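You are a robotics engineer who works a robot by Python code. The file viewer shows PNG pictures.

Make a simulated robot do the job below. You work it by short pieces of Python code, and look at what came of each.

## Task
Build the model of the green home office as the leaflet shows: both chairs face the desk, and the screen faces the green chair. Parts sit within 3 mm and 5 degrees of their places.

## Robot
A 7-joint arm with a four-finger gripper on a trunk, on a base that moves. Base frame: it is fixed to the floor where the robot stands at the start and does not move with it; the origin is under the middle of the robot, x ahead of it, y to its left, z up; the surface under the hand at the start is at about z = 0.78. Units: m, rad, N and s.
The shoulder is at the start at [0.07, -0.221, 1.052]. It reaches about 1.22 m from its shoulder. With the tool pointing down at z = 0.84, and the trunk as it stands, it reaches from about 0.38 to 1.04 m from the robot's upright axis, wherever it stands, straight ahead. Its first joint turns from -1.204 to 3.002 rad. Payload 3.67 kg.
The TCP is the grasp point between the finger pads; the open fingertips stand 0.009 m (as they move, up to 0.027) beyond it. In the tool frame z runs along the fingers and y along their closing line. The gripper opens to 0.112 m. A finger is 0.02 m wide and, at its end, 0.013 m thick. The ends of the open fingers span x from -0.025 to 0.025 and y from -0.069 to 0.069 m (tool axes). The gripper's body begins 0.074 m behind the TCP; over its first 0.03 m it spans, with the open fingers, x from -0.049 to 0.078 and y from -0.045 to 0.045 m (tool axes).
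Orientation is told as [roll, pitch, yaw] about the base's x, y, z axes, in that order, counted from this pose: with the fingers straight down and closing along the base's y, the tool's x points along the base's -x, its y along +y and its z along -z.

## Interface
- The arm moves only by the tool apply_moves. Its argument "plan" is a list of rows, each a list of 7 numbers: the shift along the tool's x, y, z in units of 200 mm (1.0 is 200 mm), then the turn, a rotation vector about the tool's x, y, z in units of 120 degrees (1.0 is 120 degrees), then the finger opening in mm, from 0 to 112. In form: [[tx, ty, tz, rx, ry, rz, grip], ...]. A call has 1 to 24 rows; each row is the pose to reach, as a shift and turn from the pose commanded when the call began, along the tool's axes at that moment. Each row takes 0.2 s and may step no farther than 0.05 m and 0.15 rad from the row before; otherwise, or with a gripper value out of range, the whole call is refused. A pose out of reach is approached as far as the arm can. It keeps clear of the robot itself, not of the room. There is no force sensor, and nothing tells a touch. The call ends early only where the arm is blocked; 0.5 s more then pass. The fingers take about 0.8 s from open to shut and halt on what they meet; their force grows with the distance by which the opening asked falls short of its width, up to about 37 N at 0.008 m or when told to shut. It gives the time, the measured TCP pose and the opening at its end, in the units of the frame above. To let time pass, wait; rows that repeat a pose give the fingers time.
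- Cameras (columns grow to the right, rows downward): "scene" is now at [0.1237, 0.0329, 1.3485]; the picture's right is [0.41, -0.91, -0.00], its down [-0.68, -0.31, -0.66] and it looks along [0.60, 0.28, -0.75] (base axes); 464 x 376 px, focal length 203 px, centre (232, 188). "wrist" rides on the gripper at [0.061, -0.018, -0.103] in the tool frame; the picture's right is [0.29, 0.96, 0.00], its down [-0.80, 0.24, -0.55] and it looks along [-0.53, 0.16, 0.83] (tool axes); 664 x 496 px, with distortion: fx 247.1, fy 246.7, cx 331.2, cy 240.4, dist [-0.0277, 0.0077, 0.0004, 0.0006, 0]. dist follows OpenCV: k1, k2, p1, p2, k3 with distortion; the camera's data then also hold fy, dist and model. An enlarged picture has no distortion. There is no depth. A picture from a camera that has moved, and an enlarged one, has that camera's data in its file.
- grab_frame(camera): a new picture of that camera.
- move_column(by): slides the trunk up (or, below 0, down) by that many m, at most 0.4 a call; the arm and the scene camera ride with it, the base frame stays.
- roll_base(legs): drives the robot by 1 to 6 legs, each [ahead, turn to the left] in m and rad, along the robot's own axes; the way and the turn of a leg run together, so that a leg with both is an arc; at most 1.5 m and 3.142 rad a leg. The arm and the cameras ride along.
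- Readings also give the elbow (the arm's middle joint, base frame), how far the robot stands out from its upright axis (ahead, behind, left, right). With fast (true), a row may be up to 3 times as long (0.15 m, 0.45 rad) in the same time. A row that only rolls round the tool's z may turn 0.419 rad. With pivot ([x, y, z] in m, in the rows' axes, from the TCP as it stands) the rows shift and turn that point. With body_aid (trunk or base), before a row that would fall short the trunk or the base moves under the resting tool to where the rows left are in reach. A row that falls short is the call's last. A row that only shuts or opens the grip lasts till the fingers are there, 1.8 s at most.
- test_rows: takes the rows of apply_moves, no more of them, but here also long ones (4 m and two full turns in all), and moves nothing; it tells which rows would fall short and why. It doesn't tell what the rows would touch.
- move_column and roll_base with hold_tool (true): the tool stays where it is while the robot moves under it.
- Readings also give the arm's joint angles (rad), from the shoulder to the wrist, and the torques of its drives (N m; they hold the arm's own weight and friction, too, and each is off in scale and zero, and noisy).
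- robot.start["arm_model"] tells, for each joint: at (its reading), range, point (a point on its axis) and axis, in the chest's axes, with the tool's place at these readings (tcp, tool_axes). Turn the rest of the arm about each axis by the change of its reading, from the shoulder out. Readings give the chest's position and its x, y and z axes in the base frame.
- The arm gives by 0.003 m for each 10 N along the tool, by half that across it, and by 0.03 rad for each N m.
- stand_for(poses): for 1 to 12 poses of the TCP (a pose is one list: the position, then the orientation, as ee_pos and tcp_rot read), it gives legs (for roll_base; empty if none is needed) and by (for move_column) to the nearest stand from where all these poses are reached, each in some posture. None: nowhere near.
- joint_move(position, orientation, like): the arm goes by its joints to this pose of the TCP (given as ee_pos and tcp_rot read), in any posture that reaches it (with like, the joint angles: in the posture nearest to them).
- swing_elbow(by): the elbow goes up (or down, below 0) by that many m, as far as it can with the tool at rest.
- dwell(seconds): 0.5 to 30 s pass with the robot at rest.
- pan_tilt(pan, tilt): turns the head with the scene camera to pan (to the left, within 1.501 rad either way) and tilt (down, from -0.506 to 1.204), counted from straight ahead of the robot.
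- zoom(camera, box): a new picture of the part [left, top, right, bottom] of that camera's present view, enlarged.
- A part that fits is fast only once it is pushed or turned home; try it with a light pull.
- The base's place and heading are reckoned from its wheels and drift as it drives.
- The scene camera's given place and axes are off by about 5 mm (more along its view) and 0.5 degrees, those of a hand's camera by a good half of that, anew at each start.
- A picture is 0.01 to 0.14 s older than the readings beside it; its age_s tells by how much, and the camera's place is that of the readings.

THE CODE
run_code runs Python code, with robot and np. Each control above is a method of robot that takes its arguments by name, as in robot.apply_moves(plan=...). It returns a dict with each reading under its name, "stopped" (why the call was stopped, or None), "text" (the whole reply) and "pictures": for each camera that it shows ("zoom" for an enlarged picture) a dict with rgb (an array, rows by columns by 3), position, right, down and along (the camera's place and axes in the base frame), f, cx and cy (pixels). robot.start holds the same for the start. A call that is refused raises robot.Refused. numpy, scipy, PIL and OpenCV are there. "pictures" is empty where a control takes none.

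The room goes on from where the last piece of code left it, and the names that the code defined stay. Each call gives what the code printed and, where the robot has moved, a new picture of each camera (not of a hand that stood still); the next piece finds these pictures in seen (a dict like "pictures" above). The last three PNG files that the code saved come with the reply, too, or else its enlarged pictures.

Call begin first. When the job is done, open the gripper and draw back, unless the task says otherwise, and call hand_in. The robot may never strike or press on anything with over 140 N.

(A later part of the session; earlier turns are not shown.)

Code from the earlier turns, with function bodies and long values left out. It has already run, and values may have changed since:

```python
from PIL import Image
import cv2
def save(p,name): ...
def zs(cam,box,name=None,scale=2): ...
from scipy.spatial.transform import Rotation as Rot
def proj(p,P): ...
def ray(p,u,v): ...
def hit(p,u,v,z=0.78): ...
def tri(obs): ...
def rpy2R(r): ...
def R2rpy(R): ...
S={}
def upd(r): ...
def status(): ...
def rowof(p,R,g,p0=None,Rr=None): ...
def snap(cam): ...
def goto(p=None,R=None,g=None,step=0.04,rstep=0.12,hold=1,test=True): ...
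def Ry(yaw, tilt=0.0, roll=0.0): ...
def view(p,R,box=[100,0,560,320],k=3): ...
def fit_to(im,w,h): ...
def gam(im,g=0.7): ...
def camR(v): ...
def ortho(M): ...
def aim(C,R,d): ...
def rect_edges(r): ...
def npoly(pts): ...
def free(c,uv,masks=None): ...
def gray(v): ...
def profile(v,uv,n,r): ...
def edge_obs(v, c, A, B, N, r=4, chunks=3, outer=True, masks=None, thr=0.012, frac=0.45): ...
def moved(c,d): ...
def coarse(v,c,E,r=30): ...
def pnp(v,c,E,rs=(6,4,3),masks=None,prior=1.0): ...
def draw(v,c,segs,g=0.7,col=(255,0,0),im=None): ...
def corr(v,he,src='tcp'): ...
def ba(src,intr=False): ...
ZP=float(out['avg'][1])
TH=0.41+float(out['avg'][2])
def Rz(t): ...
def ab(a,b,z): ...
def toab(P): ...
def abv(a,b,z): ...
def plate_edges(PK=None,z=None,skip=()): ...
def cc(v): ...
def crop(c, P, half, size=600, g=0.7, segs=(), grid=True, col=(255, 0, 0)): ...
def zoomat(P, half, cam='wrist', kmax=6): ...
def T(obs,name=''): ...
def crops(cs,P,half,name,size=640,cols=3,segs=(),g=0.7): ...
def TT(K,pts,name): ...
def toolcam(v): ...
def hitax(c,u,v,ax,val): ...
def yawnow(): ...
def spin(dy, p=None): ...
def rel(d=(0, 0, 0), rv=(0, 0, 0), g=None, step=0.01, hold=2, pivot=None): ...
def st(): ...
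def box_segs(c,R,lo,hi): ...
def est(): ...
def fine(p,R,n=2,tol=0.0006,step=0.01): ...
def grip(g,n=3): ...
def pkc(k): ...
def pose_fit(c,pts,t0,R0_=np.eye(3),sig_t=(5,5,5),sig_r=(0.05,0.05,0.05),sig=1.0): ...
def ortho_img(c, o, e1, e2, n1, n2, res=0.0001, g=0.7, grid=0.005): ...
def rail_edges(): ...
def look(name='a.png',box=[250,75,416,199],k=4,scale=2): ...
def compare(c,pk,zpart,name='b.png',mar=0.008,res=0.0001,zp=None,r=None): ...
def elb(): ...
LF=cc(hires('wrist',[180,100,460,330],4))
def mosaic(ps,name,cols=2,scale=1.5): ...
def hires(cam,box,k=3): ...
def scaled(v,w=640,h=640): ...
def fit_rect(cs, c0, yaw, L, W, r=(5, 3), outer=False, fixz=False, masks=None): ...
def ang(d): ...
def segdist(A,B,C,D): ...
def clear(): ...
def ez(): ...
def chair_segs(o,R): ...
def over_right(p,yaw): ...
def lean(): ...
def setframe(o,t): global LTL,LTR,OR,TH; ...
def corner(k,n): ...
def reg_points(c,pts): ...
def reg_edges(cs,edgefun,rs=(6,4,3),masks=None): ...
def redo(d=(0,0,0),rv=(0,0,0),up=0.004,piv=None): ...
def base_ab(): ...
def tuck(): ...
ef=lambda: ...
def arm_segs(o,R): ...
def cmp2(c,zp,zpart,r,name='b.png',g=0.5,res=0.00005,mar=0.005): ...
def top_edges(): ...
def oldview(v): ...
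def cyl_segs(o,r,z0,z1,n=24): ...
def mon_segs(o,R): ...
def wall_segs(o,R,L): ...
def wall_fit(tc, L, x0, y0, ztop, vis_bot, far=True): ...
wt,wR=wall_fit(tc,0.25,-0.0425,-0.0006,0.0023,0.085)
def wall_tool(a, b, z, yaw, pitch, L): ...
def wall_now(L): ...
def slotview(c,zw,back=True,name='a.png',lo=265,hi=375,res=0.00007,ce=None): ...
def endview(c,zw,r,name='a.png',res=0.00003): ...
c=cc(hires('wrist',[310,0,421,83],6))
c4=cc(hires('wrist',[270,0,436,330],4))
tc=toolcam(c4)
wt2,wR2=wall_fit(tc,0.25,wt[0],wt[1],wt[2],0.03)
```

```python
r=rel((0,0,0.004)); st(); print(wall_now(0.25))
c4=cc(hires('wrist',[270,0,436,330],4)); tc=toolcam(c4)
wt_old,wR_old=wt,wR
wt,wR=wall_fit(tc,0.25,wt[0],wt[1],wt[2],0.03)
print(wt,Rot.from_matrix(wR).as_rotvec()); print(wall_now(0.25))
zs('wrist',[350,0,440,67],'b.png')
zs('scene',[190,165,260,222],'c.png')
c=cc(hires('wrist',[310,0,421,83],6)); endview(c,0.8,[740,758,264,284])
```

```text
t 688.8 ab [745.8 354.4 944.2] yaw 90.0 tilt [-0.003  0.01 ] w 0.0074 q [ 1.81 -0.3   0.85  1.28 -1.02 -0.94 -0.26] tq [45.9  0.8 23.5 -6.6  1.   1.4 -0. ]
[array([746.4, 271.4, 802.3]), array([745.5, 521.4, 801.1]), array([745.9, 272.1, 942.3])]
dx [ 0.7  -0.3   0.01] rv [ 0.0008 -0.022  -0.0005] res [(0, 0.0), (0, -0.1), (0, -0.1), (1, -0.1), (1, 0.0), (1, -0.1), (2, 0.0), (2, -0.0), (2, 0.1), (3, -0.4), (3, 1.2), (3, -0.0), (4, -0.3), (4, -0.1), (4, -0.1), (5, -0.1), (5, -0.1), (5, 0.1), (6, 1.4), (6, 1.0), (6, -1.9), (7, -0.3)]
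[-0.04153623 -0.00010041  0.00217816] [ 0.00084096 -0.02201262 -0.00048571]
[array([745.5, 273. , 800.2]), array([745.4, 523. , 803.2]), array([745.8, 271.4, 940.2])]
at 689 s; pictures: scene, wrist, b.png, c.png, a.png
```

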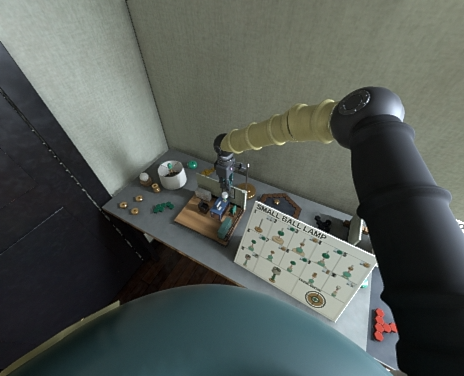

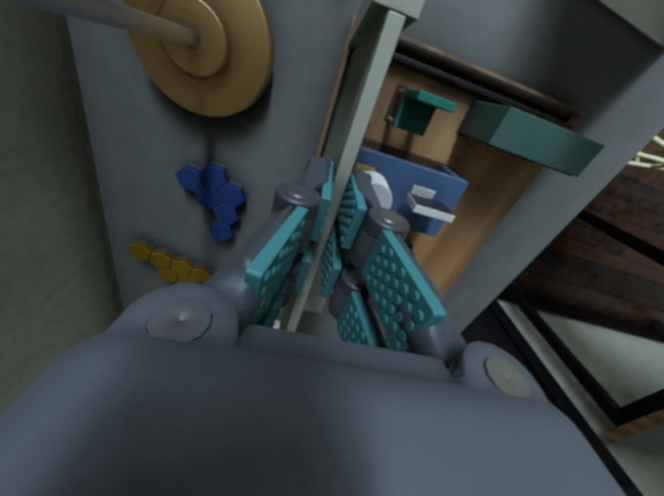

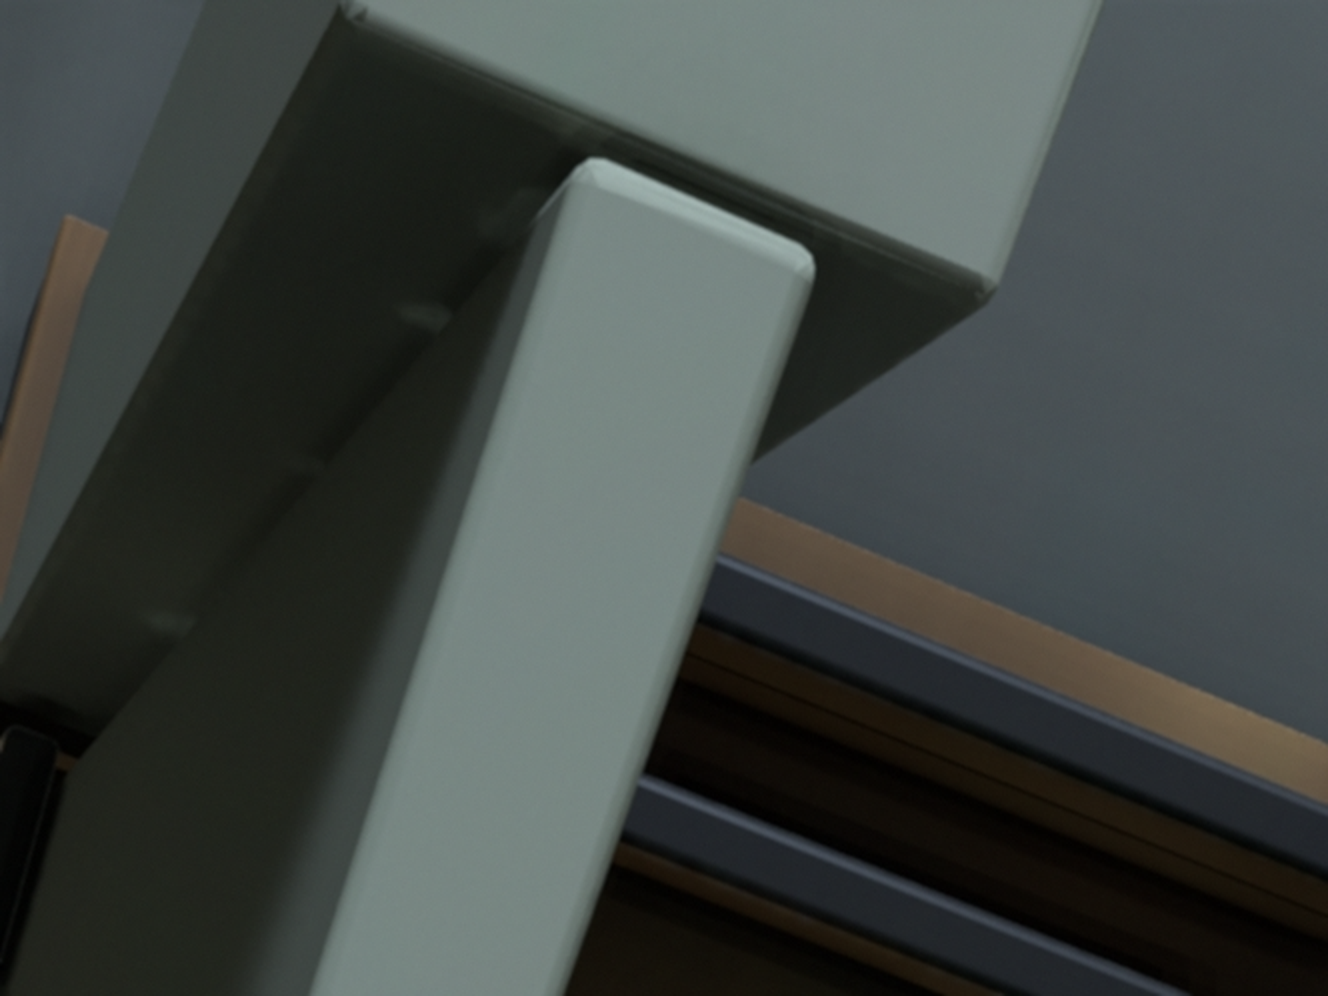

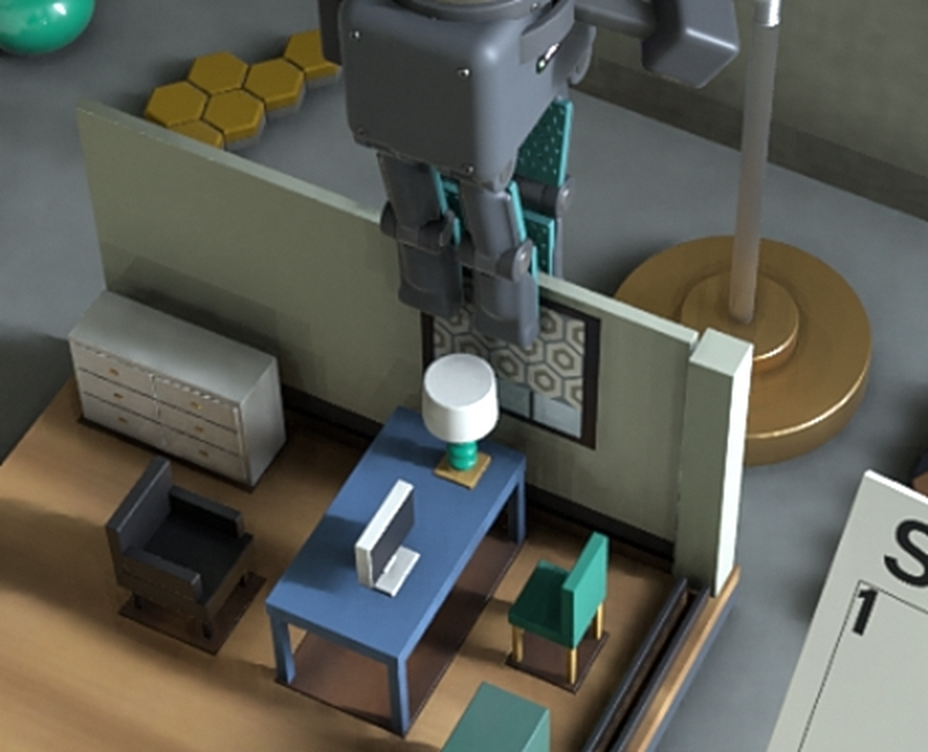

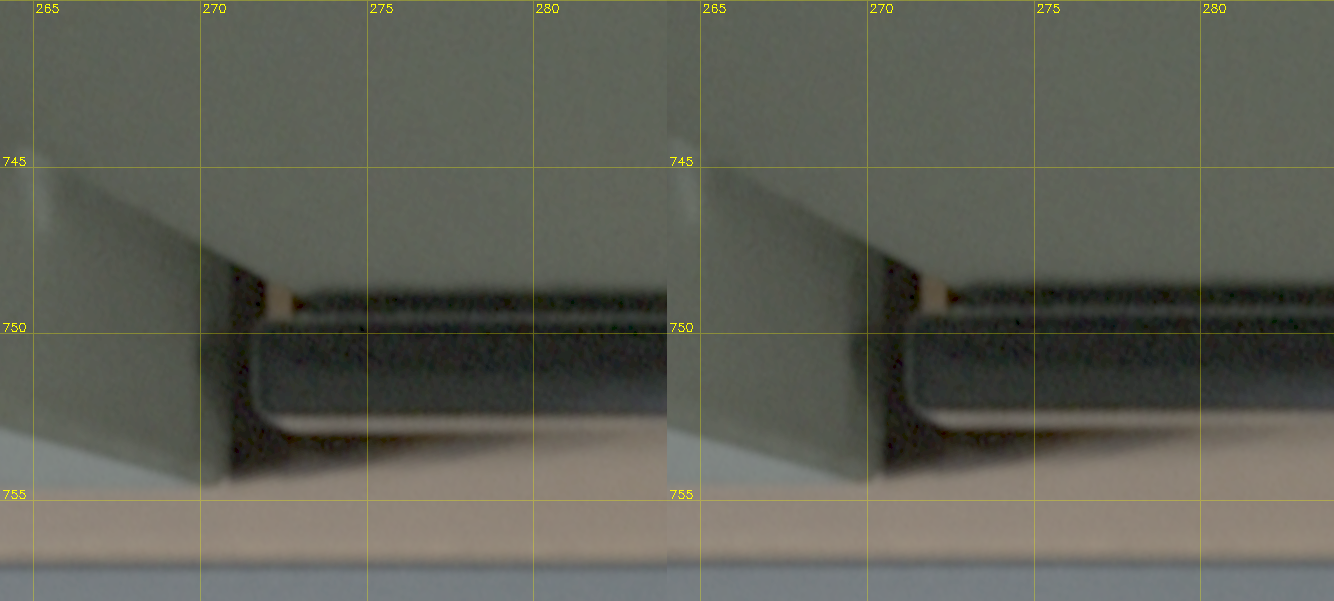

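```python
cs=hires('scene',[190,165,260,222],6)
im=ortho_img(cs,ab(0.745,0,0),Rz(TH)@[0,-1,0],np.array([0,0,-1.]),(-0.54,-0.24),(-0.96,-0.79),0.0002,g=0.7)
Image.fromarray(im).save('a.png')
```

```text
at 689 s; pictures: a.png
```

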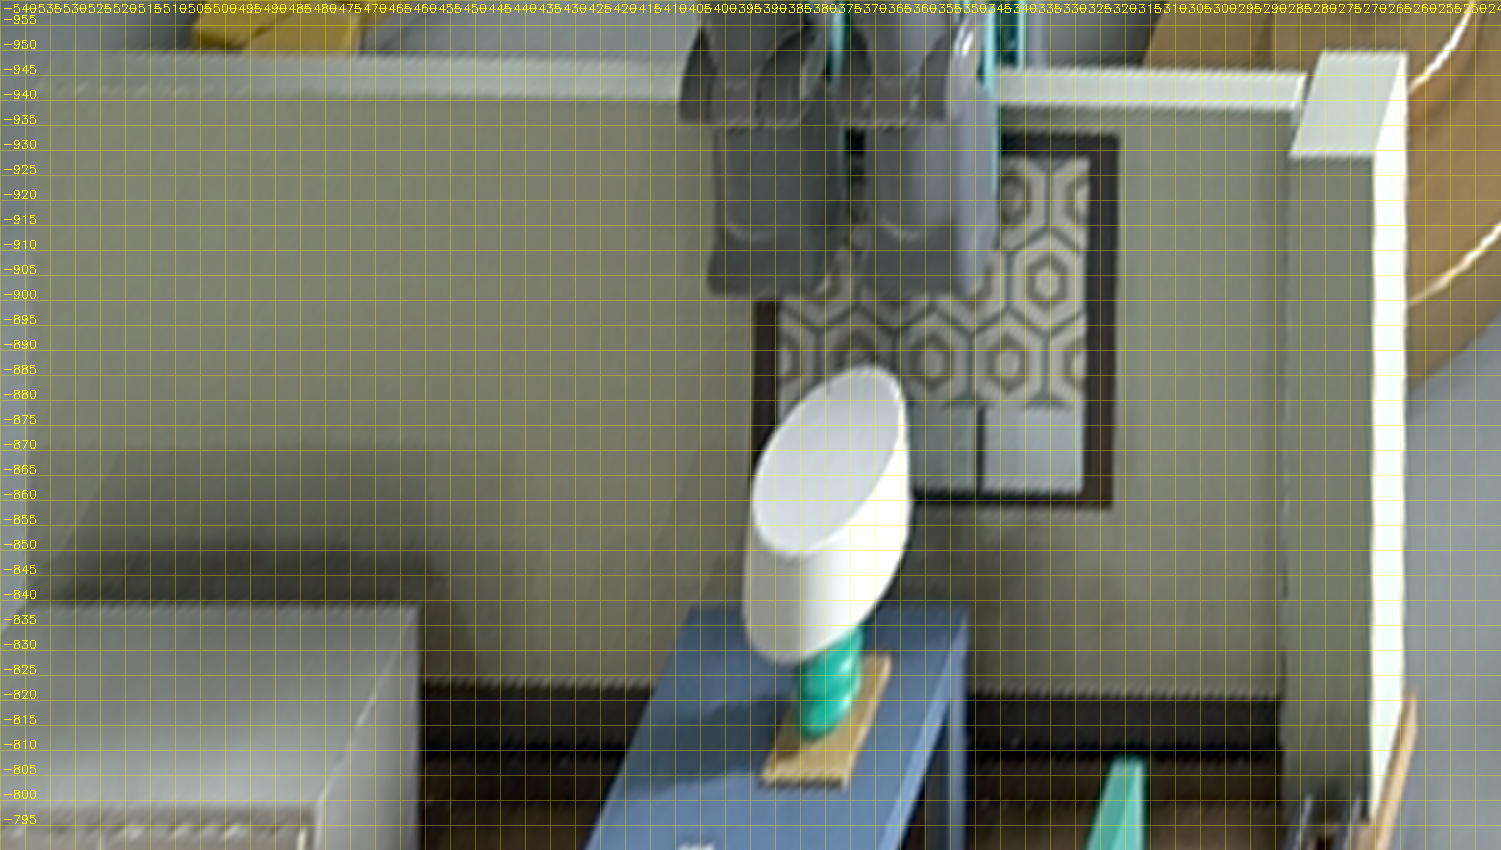

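```python
r=rel((0,0,0.0015)); st(); print(wall_now(0.25))
r=rel((0,-0.0005,0),(-0.010,0,0)); st(); print(wall_now(0.25))
c4=cc(hires('wrist',[270,0,436,330],4)); tc=toolcam(c4)
wt,wR=wall_fit(tc,0.25,wt[0],wt[1],wt[2],0.03); print(wall_now(0.25))
def sidev(name='b.png'):
    cs=hires('scene',[190,165,260,222],6)
    Image.fromarray(ortho_img(cs,ab(0.745,0,0),Rz(TH)@[0,-1,0],np.array([0,0,-1.]),(-0.55,-0.25),(-0.96,-0.79),0.0002,g=0.7)).save(name)
sidev()
c=cc(hires('wrist',[310,0,421,83],6)); endview(c,0.8,[740,758,264,284])
```

```text
t 689.5 ab [747.1 355.7 945.9] yaw 90.0 tilt [-0.003  0.013] w 0.0074 q [ 1.81 -0.3   0.85  1.28 -1.02 -0.94 -0.26] tq [47.7  2.9 23.  -6.8  1.1  0.9  0. ]
[array([746.9, 273.8, 801.7]), array([747. , 523.8, 803.8]), array([747.2, 272.6, 941.7])]
t 690.2 ab [746.8 353.9 945.5] yaw 90.05 tilt [-0.009  0.017] w 0.0074 q [ 1.81 -0.3   0.85  1.27 -1.01 -0.95 -0.27] tq [47.4  3.  20.7 -6.8  0.3  0.8  0.2]
[array([746.2, 271.7, 802.2]), array([745.9, 521.7, 803.4]), array([747.4, 271. , 942.2])]
dx [ 1.33  0.01 -0.09] rv [ 0.0047 -0.0336  0.0015] res [(0, -0.0), (0, -0.1), (0, -0.1), (1, -0.1), (1, -0.1), (1, -0.1), (2, 0.1), (2, 0.1), (2, -0.0), (3, -0.8), (3, 0.8), (3, -0.3), (4, -0.6), (4, -0.4), (4, -0.3), (5, 0.2), (5, -0.1), (5, -0.4), (6, 3.1), (6, 2.0), (6, -2.4), (7, -0.3)]
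[array([746.5, 272. , 800.9]), array([746.7, 521.9, 805. ]), array([747.1, 269.7, 940.9])]
at 690 s; pictures: scene, wrist, b.png, a.png
```

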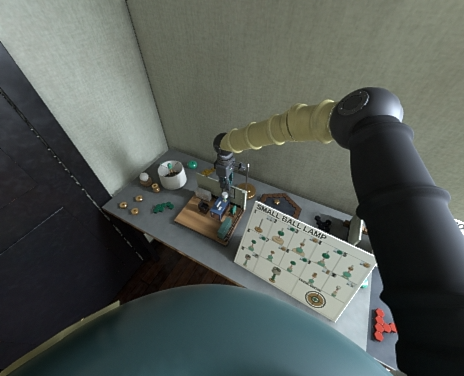

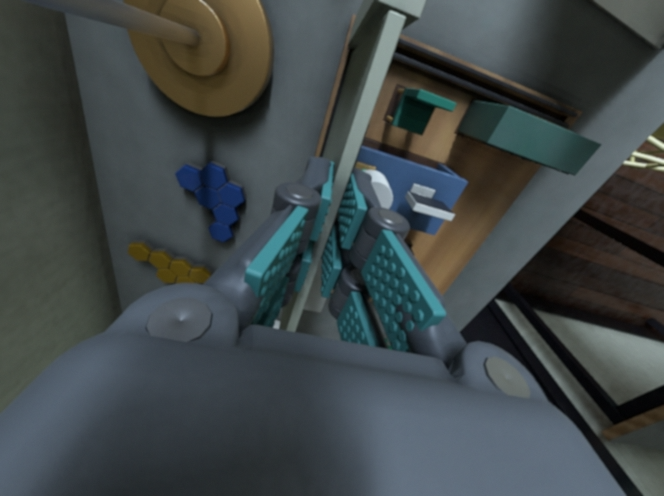

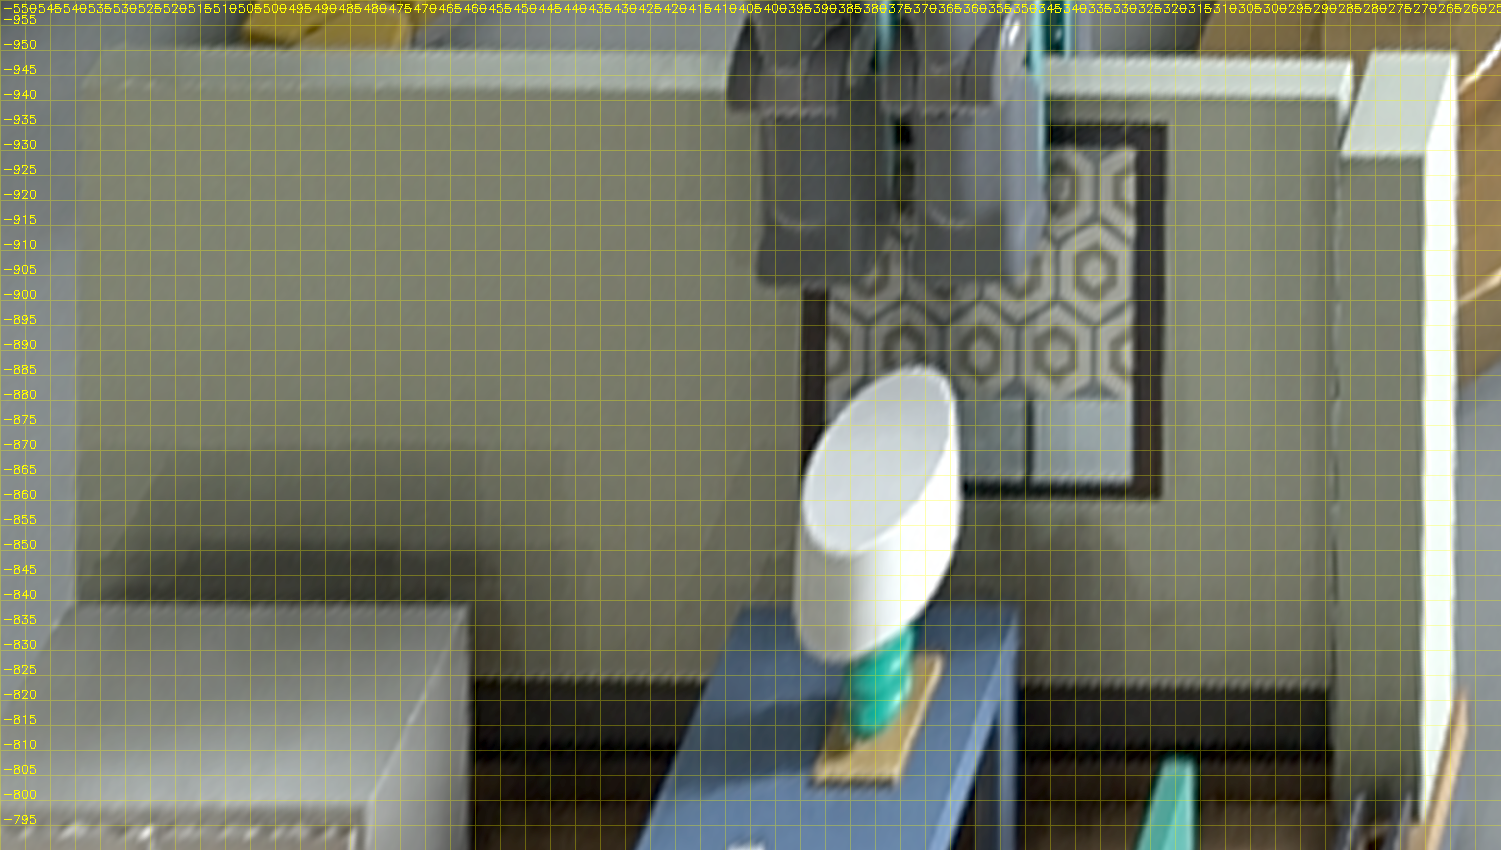

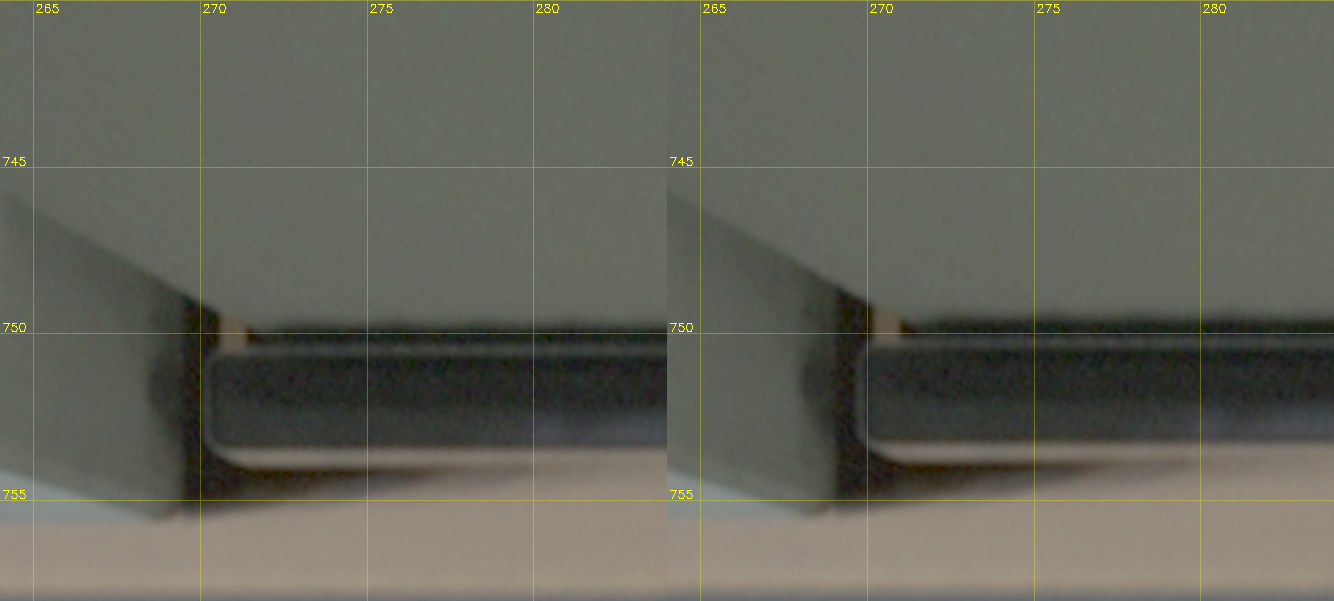

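```python
def topline():
    cs=hires('scene',[190,165,260,222],6)
    res=0.0002; im=ortho_img(cs,ab(0.745,0,0),Rz(TH)@[0,-1,0],np.array([0,0,-1.]),(-0.55,-0.25),(-0.96,-0.79),res,g=0.7,grid=0).astype(float).mean(2)
    def edge(b0,b1,z0,z1,sg):
        j0,j1=int((550-b1)/0.2),int((550-b0)/0.2); i0,i1=int((960-z1)/0.2),int((960-z0)/0.2)
        p=cv2.GaussianBlur(im[i0:i1,j0:j1].mean(1)[:,None],(1,0),0,sigmaY=2)[:,0]; d=np.gradient(p)*sg; d[:3]=0; d[-3:]=0; k=d.argmax(); w=np.clip(d[max(k-5,0):k+6]-0.5*d[k],0,None)
        return round(960-0.2*(i0+0.5+(w*np.arange(max(k-5,0),k+6)[:len(w)]).sum()/w.sum()),1)
    ref=edge(268,282,922,934,-1); dr=edge(470,510,833,846,1)
    print('top near',edge(290,310,930,946,-1),'top far',edge(500,525,930,946,-1),'base near',edge(292,310,814,830,-1),'base mid',edge(425,455,814,830,-1),'| post',ref,'dresser',dr)
    return cs
topline()
for i in range(3):
    r=rel((0,0,-0.001)); st(); topline()
sidev()
c=cc(hires('wrist',[310,0,421,83],6)); endview(c,0.8,[740,758,264,284])
```

```text
top near 940.8 top far 942.1 base near 822.5 base mid 824.0 | post 928.7 dresser 839.0
t 690.9 ab [747.4 355.3 945.8] yaw 89.94 tilt [-0.008  0.014] w 0.0074 q [ 1.8  -0.3   0.85  1.27 -1.01 -0.95 -0.27] tq [47.3  1.6 20.5 -6.1  0.4  0.9  0.1]
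top near 939.7 top far 941.9 base near 821.4 base mid 823.5 | post 928.7 dresser 838.9
t 691.6 ab [747.5 355.2 945.6] yaw 89.88 tilt [-0.008  0.014] w 0.0074 q [ 1.8  -0.3   0.85  1.27 -1.01 -0.95 -0.27] tq [45.9 -0.3 21.4 -6.6  0.5  1.2  0.1]
top near 940.0 top far 942.2 base near 821.3 base mid 823.5 | post 928.6 dresser 838.9
t 692.3 ab [748.7 353.6 944.1] yaw 89.94 tilt [-0.008  0.014] w 0.0074 q [ 1.8  -0.3   0.85  1.26 -1.01 -0.95 -0.27] tq [46.  -1.2 21.8 -6.1  0.7  1.7  0.2]
top near 940.2 top far 942.9 base near 820.8 base mid 823.3 | post 928.6 dresser 838.8
at 692 s; pictures: scene, wrist, b.png, a.png
```

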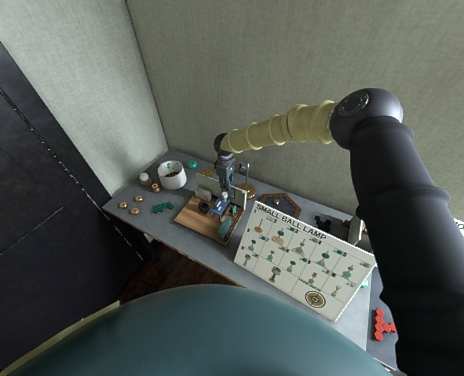

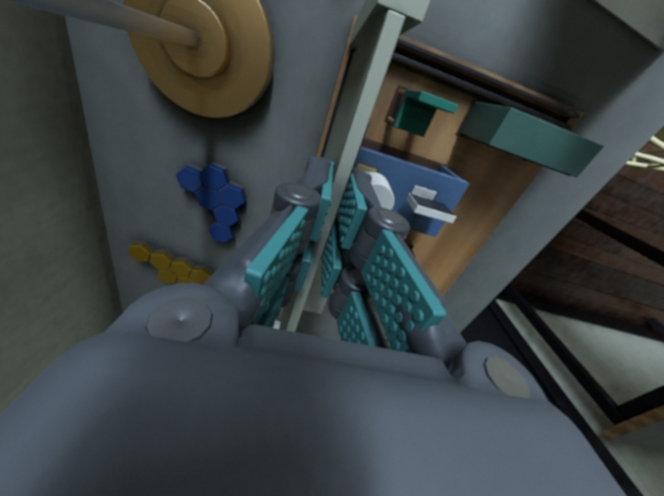

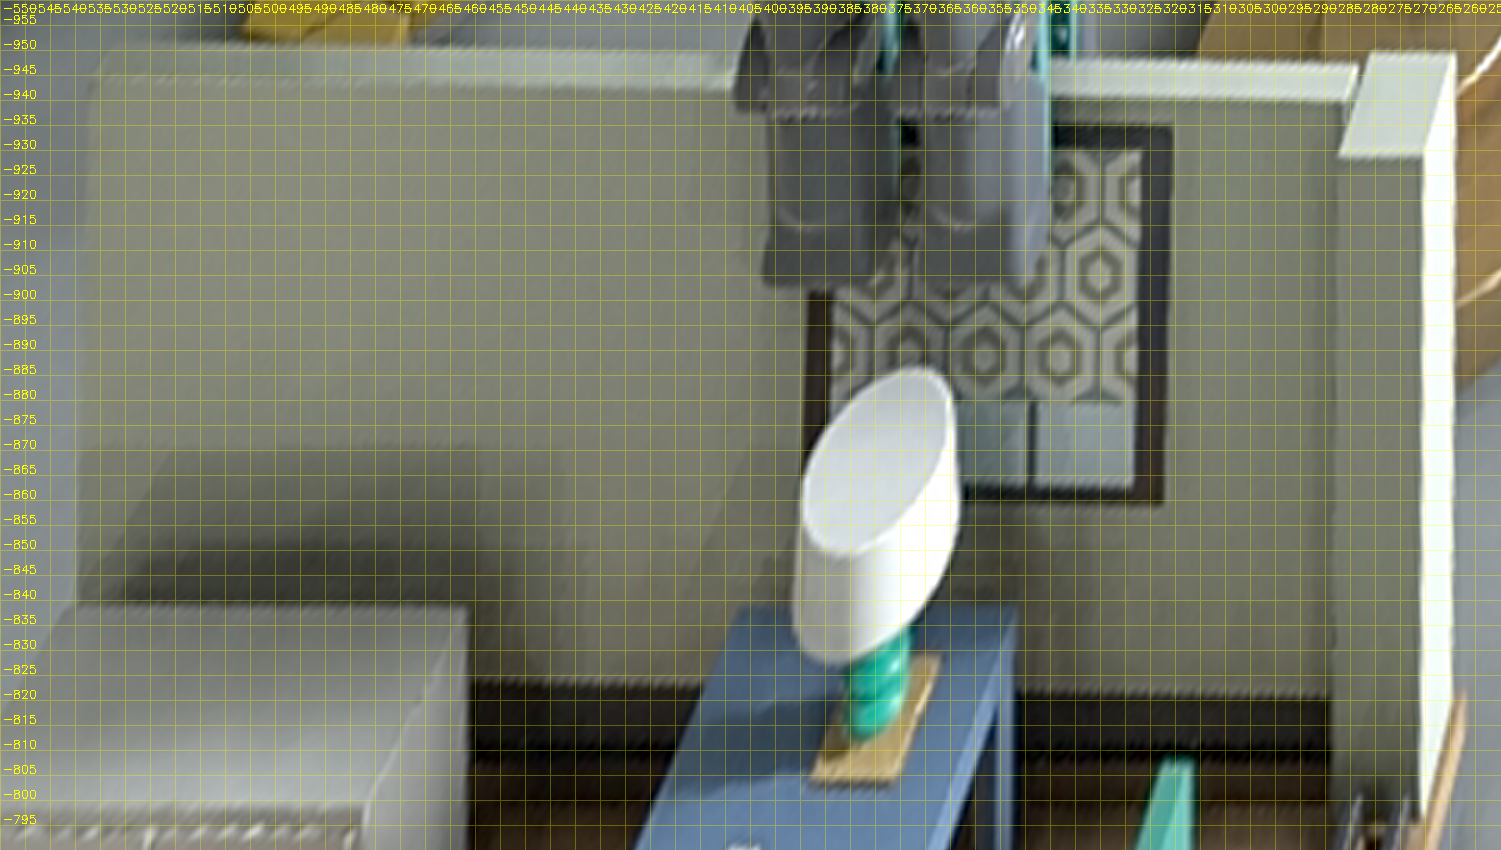

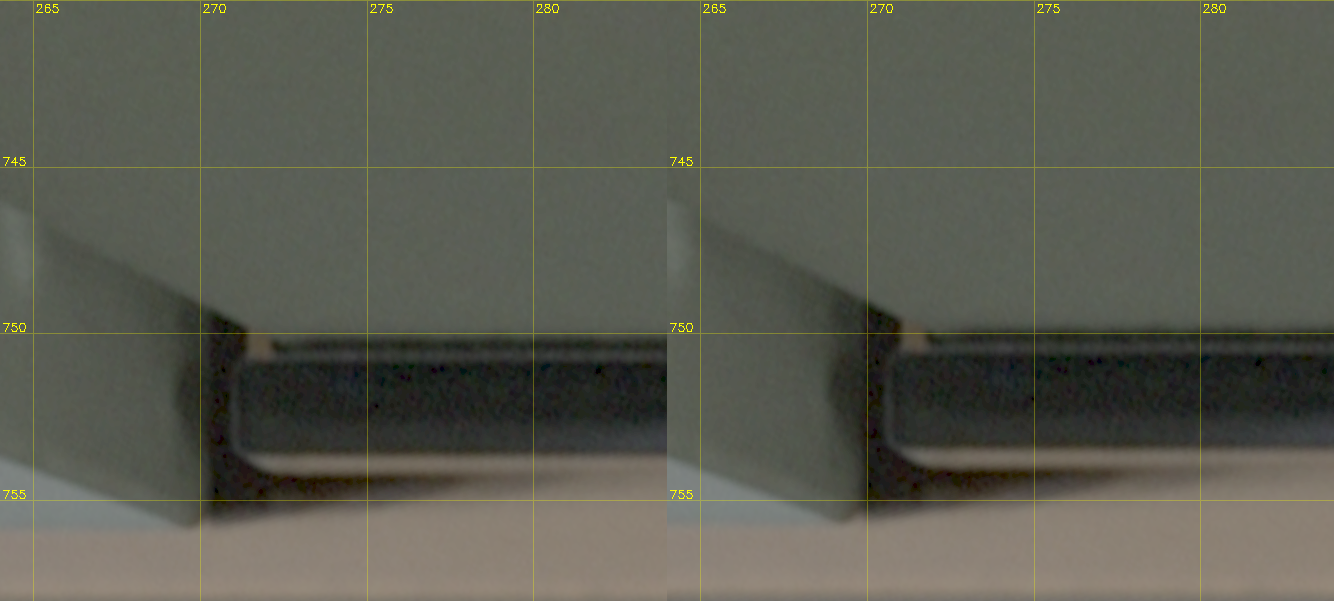

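```python
tq_load=np.array(S['r']['joint torques'])
r=rel((0,0,0.002)); st(); topline()
am=robot.start['arm_model']; print(am if len(str(am))<2500 else str(am)[:2500]); print({k:v for k,v in S['r'].items() if k not in('pictures','text')})
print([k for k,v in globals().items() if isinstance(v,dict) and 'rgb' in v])
import os; print(sorted(os.listdir('.')))
```

```text
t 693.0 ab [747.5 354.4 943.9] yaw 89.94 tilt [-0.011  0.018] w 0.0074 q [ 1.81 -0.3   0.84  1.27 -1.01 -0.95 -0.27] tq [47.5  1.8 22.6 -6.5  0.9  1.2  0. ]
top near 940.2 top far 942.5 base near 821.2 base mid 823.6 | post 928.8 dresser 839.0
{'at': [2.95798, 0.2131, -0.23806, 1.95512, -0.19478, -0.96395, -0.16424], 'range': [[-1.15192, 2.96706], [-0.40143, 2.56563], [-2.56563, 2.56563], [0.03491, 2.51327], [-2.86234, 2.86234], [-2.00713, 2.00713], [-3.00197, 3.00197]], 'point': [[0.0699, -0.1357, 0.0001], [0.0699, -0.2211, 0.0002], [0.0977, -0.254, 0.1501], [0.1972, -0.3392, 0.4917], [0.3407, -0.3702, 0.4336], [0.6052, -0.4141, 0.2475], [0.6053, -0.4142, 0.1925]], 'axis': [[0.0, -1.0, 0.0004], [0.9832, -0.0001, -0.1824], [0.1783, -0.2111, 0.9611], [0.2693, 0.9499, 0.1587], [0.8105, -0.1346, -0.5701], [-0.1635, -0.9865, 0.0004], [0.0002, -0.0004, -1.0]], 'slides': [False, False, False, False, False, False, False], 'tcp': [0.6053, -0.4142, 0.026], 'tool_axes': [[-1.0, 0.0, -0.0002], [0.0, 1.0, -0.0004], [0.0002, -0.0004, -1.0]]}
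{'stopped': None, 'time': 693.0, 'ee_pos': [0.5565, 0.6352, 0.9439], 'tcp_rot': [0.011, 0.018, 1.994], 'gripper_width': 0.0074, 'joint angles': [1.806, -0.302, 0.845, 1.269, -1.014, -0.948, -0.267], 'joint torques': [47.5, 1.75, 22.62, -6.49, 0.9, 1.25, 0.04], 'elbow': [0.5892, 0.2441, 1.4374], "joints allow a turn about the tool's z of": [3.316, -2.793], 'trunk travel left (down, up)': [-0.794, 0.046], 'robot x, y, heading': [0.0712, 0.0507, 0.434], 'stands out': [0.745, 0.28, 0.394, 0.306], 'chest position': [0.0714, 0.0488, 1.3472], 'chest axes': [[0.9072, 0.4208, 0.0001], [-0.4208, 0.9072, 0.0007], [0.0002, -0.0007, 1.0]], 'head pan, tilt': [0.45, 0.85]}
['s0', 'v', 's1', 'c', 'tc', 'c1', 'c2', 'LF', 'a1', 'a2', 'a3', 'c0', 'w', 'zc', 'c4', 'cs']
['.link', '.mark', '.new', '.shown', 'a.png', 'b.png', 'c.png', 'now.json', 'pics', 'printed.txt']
at 693 s; pictures: scene, wrist, 1305_zoom.png
```

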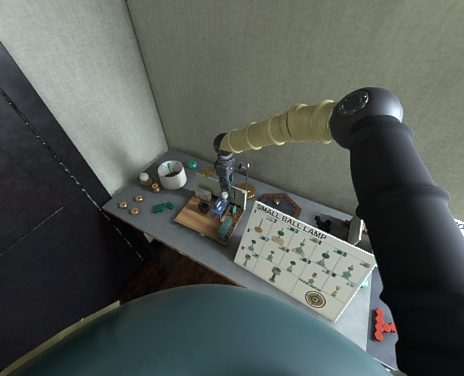

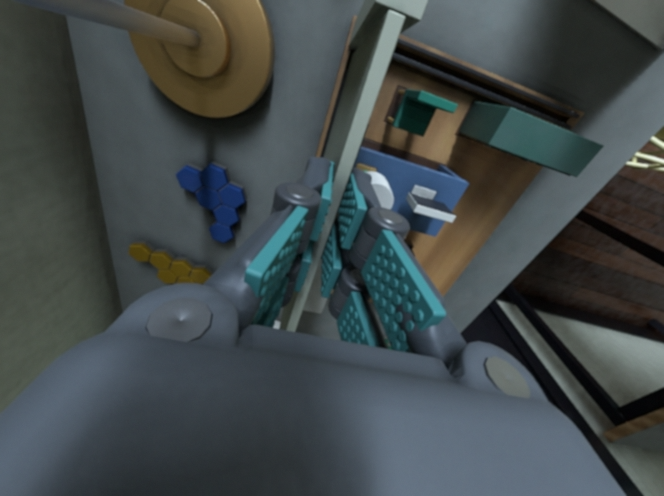

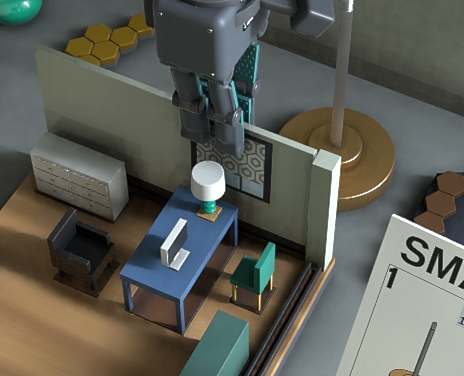

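```python
print(LF['rgb'].shape)
im=Image.fromarray(LF['rgb']); im.thumbnail((1700,1300)); im.save('a.png')
zs('wrist',[400,20,590,140],'b.png')
def jac(q):
    P=[np.array(p,float) for p in am['point']]; A=[np.array(a,float)/np.linalg.norm(a) for a in am['axis']]; t=np.array(am['tcp'],float)
    for i in range(7):
        R=Rot.from_rotvec(A[i]*(q[i]-am['at'][i])).as_matrix()
        for j in range(i+1,7): P[j]=P[i]+R@(P[j]-P[i]); A[j]=R@A[j]
        t=P[i]+R@(t-P[i])
    C=Rz(TH).T@np.array(S['r']['chest axes']).T
    return np.array([np.r_[C@np.cross(A[i],t-P[i]),C@A[i]] for i in range(7)])
J=jac(S['r']['joint angles']); print(J.round(2))
for nm,t in (('max',[44.9,-2.8,22.2,-5.6,0.9,1.8,0.2]),('last',tq_load),('now',S['r']['joint torques'])):
    d=np.array(t)-np.array([49.3,7.7,19.7,-7.5,0.35,0.15,0.1]); W=np.array([1/1.5,1/1.5,1/1.5,1/0.7,1/0.3,1/0.3,1/0.15])
    print(nm,'wrench on tool',-np.linalg.lstsq(J*W[:,None],d*W,rcond=None)[0].round(2))
```

```text
(922, 1123, 3)
[[ 0.4   0.    0.62  0.01 -1.   -0.  ]
 [ 0.54 -0.5   0.13  0.23  0.   -0.97]
 [-0.25  0.51  0.33  0.93  0.31  0.22]
 [-0.56 -0.09 -0.22 -0.37  0.63  0.68]
 [-0.17  0.05  0.    0.21  0.77 -0.6 ]
 [ 0.06  0.21 -0.    0.96 -0.26 -0.  ]
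 [-0.    0.   -0.   -0.01 -0.02 -1.  ]]
max wrench on tool [  2.31 -14.52   7.8    1.56   0.44   0.08]
last wrench on tool [  1.91 -12.3    6.4    1.26   0.58   0.1 ]
now wrench on tool [ 1.82 -8.41  2.31  0.64  0.03 -0.06]
at 693 s; pictures: a.png, b.png
```

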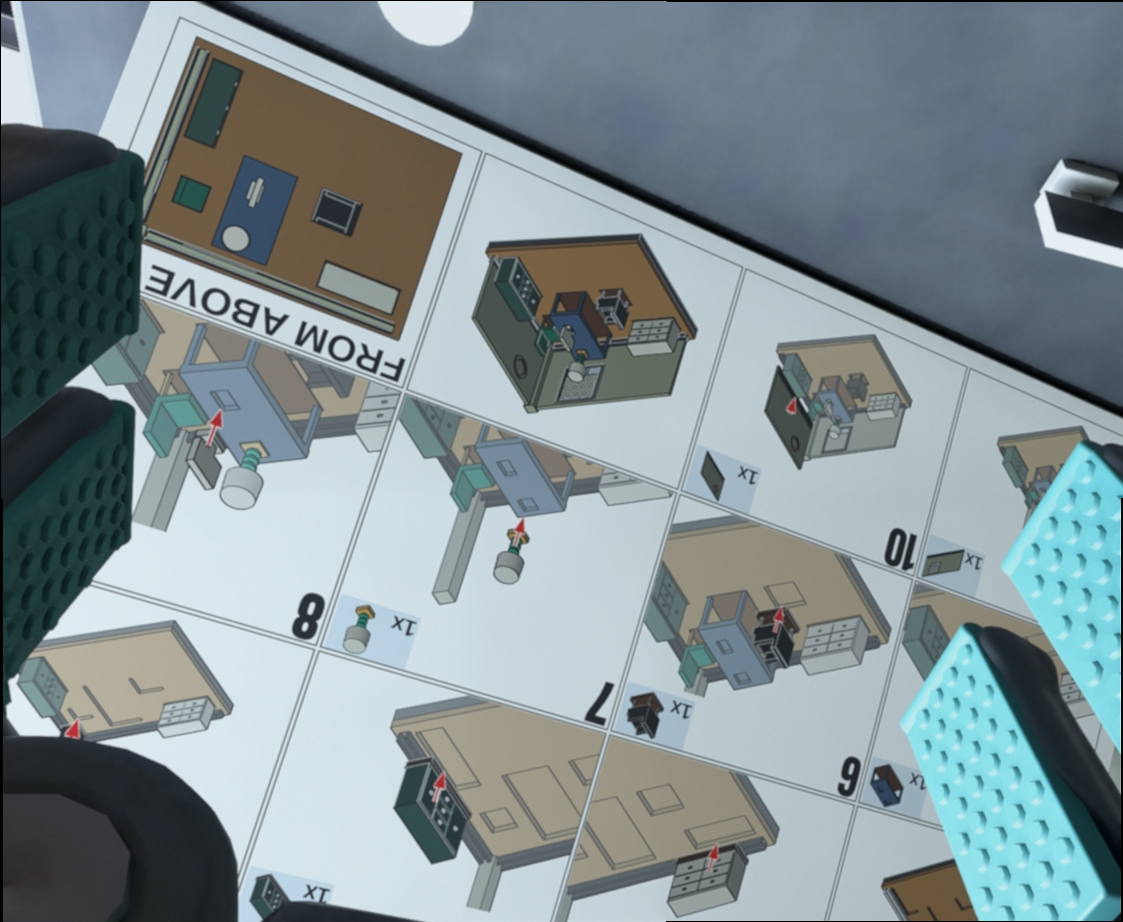

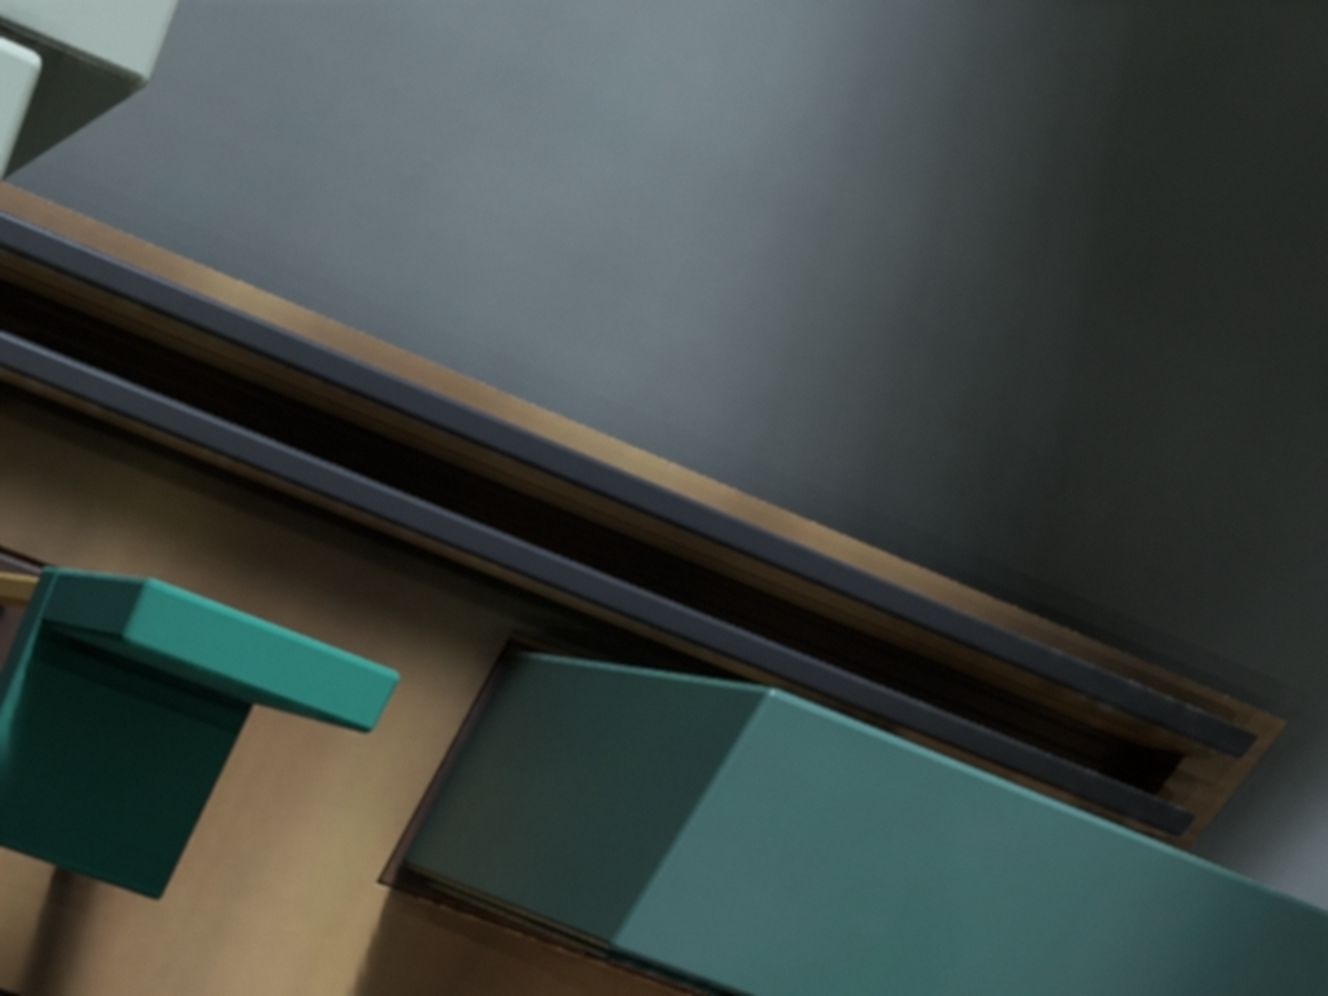

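```python
c=cc(hires('wrist',[400,20,590,140],6))
print(toab(c['position']))
i1=ortho_img(c,ab(0,0,ZP),Rz(TH)@[1,0,0],Rz(TH)@[0,1,0],(0.535,0.585),(0.250,0.270),0.00004,g=0.4,grid=0.002)
i2=ortho_img(c,ab(0,0,ZP),Rz(TH)@[1,0,0],Rz(TH)@[0,1,0],(0.69,0.74),(0.250,0.270),0.00004,g=0.4,grid=0.002)
Image.fromarray(np.concatenate([i1,i2],0)).save('a.png')
```

```text
[0.76427878 0.29536718 1.04729431]
Traceback (most recent call last):
  File "code125", line 5, in <module>
    Image.fromarray(np.concatenate([i1,i2],0)).save('a.png')
                    ~~~~~~~~~~~~~~^^^^^^^^^^^
ValueError: all the input array dimensions except for the concatenation axis must match exactly, but along dimension 1, the array at index 0 has size 1250 and the array at index 1 has size 1251
at 693 s; pictures: 1309_zoom.png, 1310_zoom.png, 1311_zoom.png
```

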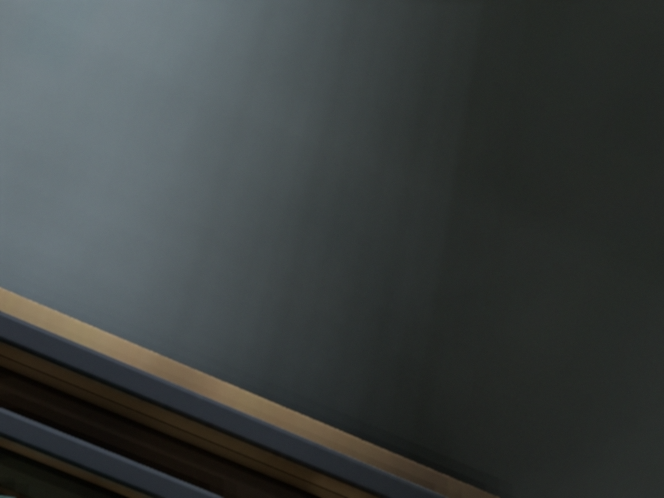

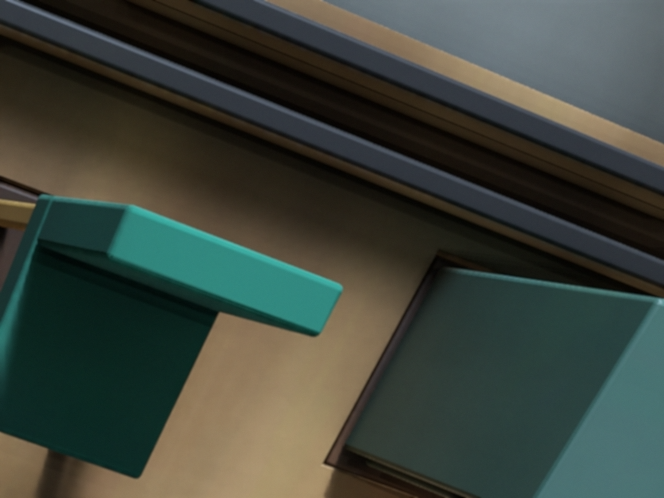

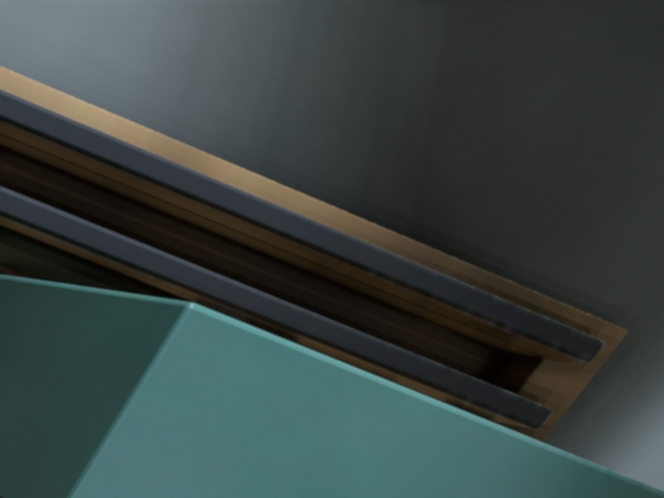

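```python
Image.fromarray(np.concatenate([i1[:,:1250],i2[:,:1250]],0)).save('a.png')
```

```text
at 693 s; pictures: a.png
```

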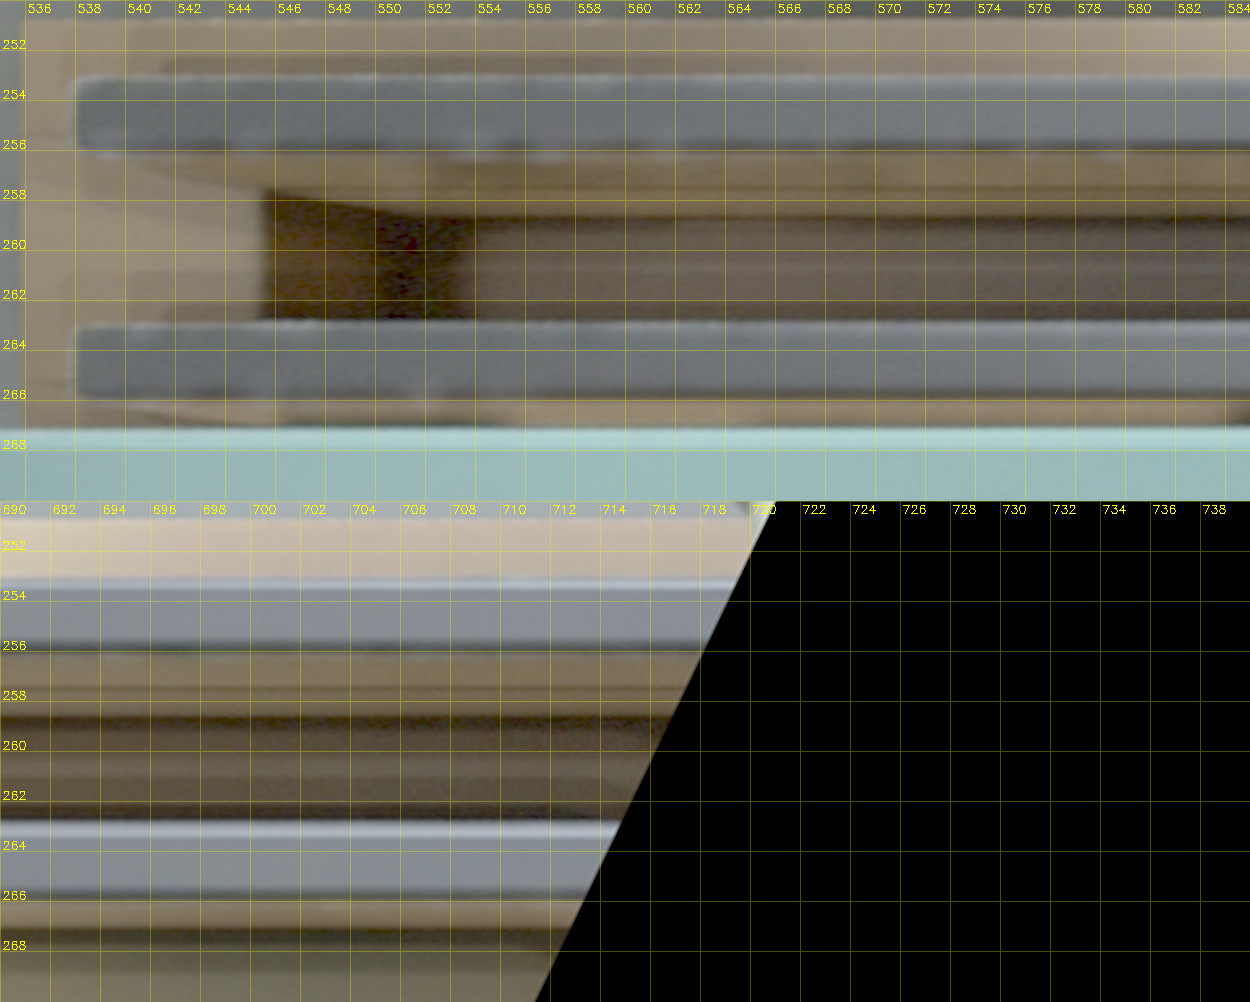

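```python
def gapview(name='a.png',zt=0.944):
    c=cc(hires('wrist',[310,0,421,83],6))
    ims=[ortho_img(c,ab(0,0,z),Rz(TH)@[0,1,0],Rz(TH)@[1,0,0],(0.265,0.27799),(0.738,0.75799),0.00003,g=g,grid=0.001) for z,g in ((0.9376,0.7),(zt,0.7),(ZP,0.4))]
    Image.fromarray(np.concatenate(ims,1)).save(name)
r=rel((0,0,0.004)); st(); topline()
r=rel((0,0,0.001)); st(); topline()
gapview(zt=S['p'][2]-0.0025)
```

```text
t 693.9 ab [747.3 357.8 946.7] yaw 89.94 tilt [-0.013  0.018] w 0.0074 q [ 1.81 -0.3   0.85  1.27 -1.01 -0.95 -0.27] tq [50.5  8.7 19.7 -6.8  0.2 -0.1  0.1]
top near 941.8 top far 943.8 base near 823.3 base mid 825.4 | post 928.7 dresser 838.8
t 694.6 ab [747.6 357.5 947.2] yaw 89.94 tilt [-0.013  0.018] w 0.0074 q [ 1.81 -0.3   0.85  1.27 -1.01 -0.95 -0.27] tq [50.6  7.7 19.6 -7.7  0.1 -0.   0.2]
top near 942.6 top far 944.7 base near 824.0 base mid 826.2 | post 928.6 dresser 838.8
at 695 s; pictures: scene, wrist, a.png
```

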